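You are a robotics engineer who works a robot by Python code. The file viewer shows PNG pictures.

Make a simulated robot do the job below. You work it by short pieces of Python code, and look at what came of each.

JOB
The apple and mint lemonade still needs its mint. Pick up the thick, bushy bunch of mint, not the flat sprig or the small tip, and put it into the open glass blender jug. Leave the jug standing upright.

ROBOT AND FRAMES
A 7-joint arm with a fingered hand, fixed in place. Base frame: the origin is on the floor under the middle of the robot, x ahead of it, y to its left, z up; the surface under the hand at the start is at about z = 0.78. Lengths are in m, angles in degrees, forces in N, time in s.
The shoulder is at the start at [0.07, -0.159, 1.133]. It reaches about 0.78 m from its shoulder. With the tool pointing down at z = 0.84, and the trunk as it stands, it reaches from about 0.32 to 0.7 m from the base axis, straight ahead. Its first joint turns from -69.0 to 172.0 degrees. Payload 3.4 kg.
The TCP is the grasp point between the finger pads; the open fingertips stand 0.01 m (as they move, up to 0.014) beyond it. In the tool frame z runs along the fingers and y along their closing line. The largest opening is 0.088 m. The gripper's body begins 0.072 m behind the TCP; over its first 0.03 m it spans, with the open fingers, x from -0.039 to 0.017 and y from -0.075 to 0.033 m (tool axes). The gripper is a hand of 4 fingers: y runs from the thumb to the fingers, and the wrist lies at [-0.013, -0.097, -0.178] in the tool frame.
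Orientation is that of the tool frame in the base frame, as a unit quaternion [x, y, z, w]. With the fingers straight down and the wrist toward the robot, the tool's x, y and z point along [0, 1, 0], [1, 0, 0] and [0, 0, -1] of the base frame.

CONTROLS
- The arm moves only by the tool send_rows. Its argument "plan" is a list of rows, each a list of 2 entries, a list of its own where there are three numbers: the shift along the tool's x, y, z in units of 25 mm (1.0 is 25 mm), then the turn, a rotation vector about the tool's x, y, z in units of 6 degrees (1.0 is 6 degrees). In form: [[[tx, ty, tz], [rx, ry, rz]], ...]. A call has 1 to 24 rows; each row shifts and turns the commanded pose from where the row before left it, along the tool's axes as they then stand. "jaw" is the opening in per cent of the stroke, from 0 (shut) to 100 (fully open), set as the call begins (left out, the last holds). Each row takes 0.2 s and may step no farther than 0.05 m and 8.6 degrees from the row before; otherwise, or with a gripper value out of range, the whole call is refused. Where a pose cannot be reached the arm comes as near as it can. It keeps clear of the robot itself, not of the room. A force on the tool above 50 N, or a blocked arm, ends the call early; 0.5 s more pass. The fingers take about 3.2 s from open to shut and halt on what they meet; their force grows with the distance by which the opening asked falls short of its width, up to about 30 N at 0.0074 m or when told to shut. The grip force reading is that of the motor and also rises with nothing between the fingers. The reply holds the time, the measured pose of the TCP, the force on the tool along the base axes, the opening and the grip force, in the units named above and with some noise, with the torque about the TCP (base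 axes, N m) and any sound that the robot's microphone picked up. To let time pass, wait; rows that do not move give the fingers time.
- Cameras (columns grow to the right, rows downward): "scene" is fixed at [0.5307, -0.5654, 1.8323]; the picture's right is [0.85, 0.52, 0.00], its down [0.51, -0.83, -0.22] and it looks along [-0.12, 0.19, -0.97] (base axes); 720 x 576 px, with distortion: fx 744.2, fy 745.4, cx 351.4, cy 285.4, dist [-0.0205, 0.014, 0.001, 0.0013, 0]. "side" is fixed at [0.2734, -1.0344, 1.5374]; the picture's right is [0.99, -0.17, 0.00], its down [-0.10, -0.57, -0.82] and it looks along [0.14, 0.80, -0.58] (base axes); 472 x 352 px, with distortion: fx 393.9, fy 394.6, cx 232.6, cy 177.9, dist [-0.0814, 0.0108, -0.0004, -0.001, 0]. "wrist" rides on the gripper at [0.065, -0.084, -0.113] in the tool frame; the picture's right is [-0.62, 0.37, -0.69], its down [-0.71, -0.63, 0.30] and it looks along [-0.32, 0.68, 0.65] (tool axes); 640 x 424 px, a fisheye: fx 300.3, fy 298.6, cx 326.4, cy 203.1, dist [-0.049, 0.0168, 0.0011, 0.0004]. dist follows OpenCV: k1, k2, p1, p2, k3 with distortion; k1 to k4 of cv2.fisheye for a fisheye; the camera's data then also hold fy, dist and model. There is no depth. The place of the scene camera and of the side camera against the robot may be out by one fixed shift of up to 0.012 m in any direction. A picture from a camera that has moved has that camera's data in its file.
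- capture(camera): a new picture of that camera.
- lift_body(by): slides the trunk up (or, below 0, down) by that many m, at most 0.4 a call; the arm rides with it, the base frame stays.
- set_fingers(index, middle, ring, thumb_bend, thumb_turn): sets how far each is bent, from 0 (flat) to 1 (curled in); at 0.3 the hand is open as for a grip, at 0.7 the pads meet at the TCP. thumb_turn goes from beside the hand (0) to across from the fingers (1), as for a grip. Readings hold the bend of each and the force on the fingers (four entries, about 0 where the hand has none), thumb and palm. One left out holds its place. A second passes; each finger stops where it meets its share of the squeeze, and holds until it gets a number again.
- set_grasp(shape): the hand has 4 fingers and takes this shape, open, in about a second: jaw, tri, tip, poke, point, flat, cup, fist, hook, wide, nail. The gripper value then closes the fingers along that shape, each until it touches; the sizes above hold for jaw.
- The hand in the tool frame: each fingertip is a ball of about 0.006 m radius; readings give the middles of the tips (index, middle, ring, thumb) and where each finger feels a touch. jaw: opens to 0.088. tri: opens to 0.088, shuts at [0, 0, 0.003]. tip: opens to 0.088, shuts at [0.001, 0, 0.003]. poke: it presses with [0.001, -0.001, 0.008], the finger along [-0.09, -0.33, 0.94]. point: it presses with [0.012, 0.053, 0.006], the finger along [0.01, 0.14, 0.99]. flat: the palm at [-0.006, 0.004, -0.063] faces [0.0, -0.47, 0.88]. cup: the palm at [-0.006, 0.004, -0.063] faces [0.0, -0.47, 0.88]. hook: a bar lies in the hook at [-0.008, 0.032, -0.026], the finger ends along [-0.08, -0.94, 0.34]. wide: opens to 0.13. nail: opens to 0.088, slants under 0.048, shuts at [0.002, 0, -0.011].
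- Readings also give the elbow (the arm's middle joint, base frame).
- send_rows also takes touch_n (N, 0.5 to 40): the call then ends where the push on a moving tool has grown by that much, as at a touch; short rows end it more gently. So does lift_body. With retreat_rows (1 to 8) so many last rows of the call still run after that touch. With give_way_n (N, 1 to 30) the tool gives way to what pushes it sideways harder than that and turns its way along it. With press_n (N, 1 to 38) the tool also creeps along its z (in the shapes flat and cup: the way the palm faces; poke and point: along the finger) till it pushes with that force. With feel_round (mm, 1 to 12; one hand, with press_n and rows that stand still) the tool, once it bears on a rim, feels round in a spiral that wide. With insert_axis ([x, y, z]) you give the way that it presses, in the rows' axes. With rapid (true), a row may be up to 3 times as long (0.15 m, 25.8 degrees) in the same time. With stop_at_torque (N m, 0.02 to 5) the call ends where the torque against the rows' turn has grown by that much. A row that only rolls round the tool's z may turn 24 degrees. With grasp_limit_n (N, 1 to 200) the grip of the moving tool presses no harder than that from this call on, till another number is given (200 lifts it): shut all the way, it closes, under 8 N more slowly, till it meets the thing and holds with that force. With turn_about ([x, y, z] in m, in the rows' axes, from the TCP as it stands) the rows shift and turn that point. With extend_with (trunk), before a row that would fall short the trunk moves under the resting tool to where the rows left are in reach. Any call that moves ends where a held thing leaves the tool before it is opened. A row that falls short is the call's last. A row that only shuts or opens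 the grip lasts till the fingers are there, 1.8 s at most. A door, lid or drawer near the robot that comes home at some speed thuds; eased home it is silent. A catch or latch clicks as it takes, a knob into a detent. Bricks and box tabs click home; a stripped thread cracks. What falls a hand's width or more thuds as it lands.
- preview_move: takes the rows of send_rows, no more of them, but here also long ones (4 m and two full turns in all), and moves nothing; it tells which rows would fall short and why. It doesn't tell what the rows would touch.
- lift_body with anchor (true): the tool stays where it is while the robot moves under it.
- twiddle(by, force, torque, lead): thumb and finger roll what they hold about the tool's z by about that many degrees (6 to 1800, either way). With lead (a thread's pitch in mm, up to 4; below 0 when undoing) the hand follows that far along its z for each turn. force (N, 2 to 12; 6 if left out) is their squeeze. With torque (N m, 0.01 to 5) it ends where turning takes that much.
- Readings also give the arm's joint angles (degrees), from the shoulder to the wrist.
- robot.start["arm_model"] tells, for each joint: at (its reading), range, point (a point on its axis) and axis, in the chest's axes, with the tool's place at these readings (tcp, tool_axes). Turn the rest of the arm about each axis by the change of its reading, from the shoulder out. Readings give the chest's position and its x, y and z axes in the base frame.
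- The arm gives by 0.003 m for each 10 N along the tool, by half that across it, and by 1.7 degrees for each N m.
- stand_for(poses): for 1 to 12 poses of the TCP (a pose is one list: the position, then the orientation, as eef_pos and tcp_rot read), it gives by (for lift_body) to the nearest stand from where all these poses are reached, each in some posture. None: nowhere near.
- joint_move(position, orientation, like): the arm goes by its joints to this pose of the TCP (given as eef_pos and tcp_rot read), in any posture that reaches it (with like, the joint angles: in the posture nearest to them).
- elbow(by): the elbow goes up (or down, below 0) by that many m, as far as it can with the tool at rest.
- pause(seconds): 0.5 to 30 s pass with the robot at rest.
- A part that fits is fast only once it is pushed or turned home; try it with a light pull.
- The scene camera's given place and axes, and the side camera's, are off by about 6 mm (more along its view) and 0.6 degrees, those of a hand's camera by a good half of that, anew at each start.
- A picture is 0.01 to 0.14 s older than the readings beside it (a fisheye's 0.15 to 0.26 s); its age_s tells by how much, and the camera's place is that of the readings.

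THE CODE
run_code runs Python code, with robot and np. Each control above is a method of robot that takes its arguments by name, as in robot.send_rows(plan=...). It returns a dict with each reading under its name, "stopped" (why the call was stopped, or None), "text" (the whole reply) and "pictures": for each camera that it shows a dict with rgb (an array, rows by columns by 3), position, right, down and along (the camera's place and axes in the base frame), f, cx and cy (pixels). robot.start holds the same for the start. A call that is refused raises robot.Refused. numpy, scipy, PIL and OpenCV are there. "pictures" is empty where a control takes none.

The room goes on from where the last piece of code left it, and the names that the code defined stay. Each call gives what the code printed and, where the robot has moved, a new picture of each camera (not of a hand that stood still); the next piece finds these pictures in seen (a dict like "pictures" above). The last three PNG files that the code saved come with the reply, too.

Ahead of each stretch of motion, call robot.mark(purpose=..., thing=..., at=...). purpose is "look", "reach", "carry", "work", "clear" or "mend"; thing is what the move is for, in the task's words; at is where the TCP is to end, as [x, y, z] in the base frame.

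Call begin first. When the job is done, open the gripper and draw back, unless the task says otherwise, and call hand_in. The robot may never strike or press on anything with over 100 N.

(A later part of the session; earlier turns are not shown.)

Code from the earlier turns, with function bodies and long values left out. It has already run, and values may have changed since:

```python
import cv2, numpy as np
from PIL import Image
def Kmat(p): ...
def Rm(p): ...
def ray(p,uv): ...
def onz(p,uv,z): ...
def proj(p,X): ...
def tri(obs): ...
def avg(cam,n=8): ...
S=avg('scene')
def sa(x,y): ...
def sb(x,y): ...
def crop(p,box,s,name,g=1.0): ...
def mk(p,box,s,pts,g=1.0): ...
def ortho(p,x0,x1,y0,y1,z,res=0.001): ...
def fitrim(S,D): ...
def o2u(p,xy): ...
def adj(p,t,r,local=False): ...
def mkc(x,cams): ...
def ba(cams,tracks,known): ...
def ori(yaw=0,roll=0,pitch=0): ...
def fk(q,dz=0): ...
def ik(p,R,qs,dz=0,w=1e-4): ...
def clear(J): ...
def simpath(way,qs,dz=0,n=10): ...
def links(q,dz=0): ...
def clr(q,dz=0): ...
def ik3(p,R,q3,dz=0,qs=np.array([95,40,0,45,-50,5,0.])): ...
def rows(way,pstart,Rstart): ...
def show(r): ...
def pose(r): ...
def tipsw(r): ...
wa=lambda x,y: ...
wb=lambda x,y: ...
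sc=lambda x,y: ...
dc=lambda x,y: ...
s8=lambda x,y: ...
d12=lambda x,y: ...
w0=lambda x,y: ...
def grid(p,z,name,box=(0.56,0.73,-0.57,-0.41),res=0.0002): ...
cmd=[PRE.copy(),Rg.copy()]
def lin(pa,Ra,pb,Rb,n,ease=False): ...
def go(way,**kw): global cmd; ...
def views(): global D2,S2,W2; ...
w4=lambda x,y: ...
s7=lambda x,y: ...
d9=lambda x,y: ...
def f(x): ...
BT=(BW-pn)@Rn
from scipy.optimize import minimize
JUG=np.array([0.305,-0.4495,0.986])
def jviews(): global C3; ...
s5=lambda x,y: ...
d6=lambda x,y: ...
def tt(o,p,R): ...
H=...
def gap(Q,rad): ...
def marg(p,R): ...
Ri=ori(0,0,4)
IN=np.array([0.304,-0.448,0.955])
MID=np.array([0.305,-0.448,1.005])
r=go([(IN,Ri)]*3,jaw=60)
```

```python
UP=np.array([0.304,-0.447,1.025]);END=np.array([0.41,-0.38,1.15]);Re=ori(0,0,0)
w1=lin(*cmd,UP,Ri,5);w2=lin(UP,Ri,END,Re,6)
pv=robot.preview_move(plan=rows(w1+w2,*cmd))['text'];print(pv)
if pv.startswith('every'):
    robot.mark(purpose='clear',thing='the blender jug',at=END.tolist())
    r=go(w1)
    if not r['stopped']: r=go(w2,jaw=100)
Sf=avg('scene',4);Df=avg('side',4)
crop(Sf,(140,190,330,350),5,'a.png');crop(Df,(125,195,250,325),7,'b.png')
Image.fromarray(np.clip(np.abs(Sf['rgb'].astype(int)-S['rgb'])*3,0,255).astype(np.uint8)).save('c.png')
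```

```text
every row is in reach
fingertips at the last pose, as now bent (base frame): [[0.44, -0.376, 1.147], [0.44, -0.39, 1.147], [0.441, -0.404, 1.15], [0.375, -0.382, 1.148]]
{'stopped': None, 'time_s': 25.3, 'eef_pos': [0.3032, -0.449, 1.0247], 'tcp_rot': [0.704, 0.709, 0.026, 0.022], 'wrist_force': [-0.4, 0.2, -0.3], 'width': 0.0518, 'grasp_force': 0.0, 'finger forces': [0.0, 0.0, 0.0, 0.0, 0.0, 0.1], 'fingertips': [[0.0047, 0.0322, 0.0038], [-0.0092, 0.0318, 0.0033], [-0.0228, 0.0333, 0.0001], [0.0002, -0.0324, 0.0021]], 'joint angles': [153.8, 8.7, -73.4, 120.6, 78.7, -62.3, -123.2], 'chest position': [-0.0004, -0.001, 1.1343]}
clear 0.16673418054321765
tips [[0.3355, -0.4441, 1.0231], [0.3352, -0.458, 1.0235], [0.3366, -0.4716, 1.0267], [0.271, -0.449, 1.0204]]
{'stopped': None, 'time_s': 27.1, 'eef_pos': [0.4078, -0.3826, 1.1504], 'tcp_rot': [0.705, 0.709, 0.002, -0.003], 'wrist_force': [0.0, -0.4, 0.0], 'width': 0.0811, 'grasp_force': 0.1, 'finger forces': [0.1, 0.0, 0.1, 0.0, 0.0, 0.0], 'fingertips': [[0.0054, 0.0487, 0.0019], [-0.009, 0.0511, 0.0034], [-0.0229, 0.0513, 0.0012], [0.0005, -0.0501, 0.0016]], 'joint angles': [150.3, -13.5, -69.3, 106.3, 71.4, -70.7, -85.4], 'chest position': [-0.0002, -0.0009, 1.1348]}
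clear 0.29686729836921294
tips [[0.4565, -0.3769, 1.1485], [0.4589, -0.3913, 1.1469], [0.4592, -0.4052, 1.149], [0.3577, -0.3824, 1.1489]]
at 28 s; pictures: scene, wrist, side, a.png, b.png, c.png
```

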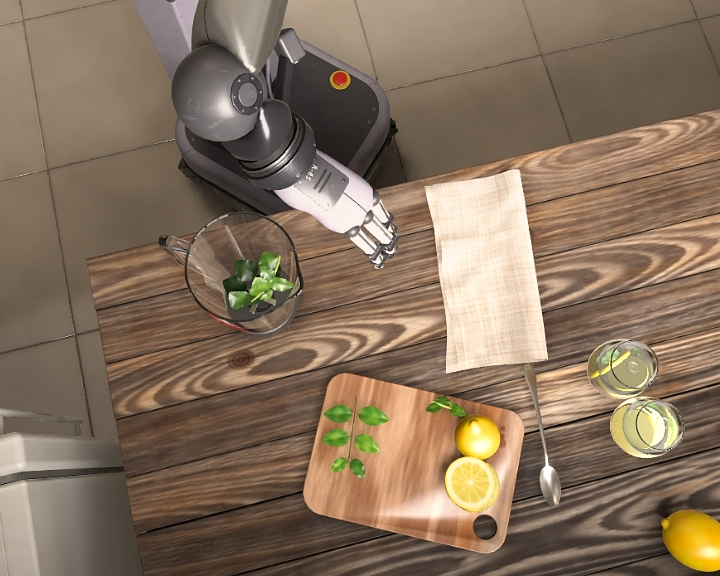

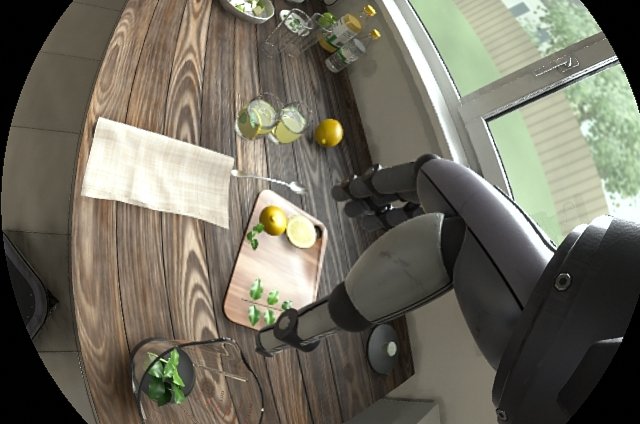

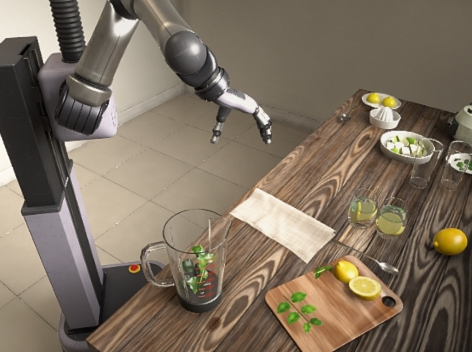

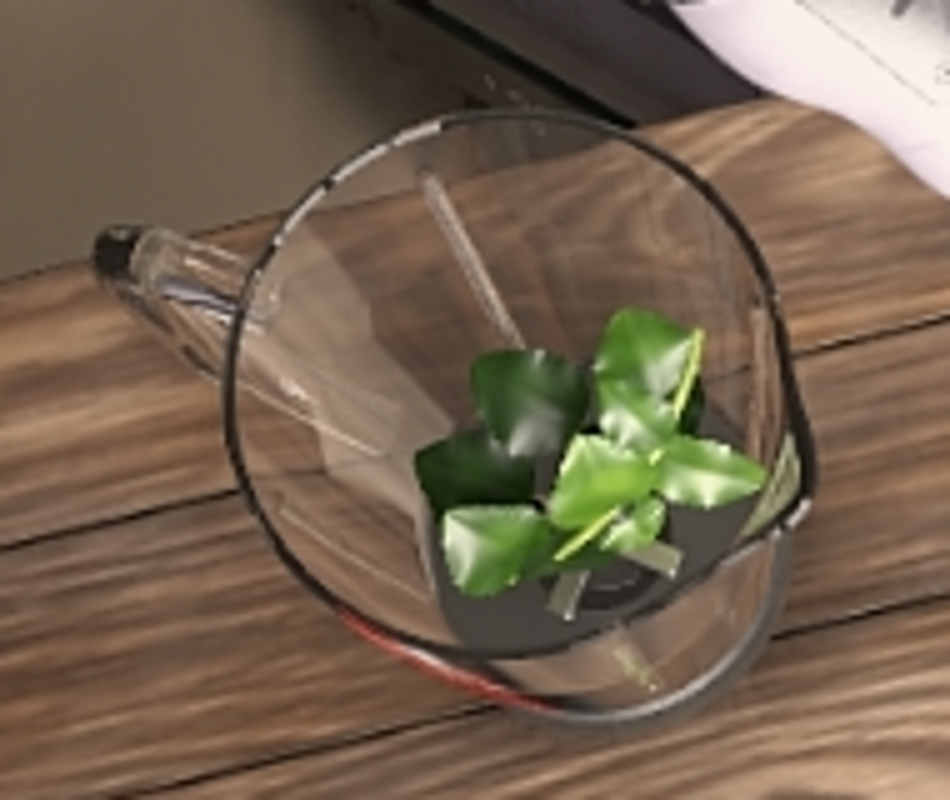

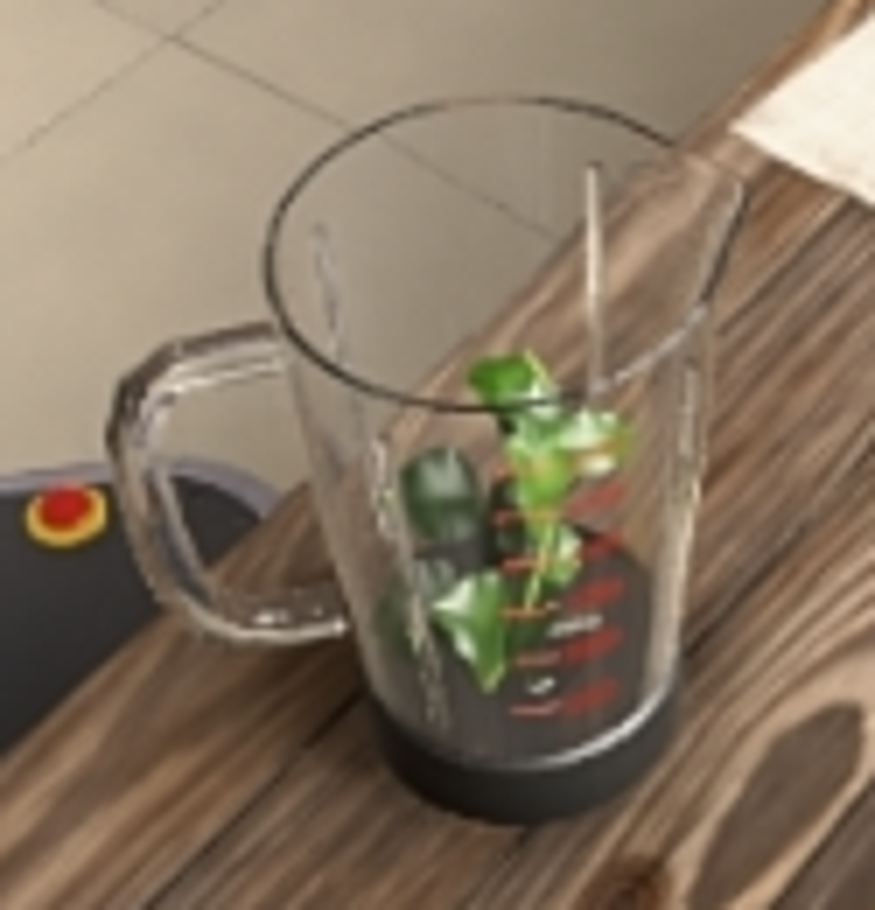

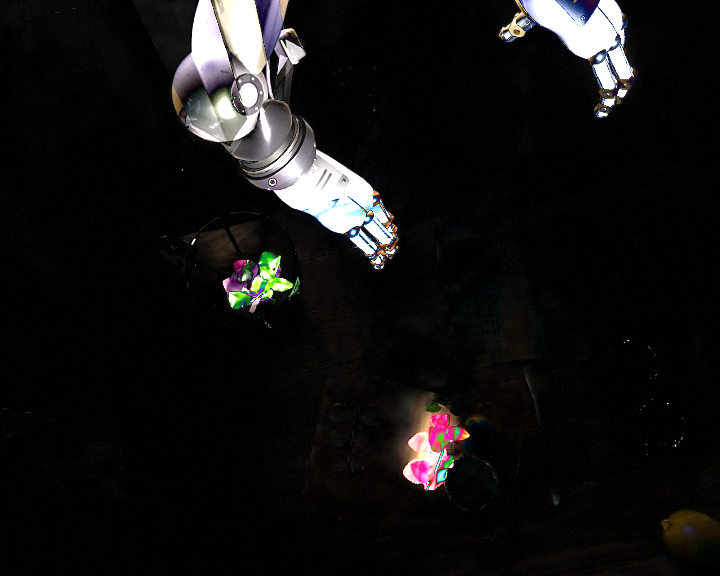

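Request:
hand_in()

```text
Handed in.
```

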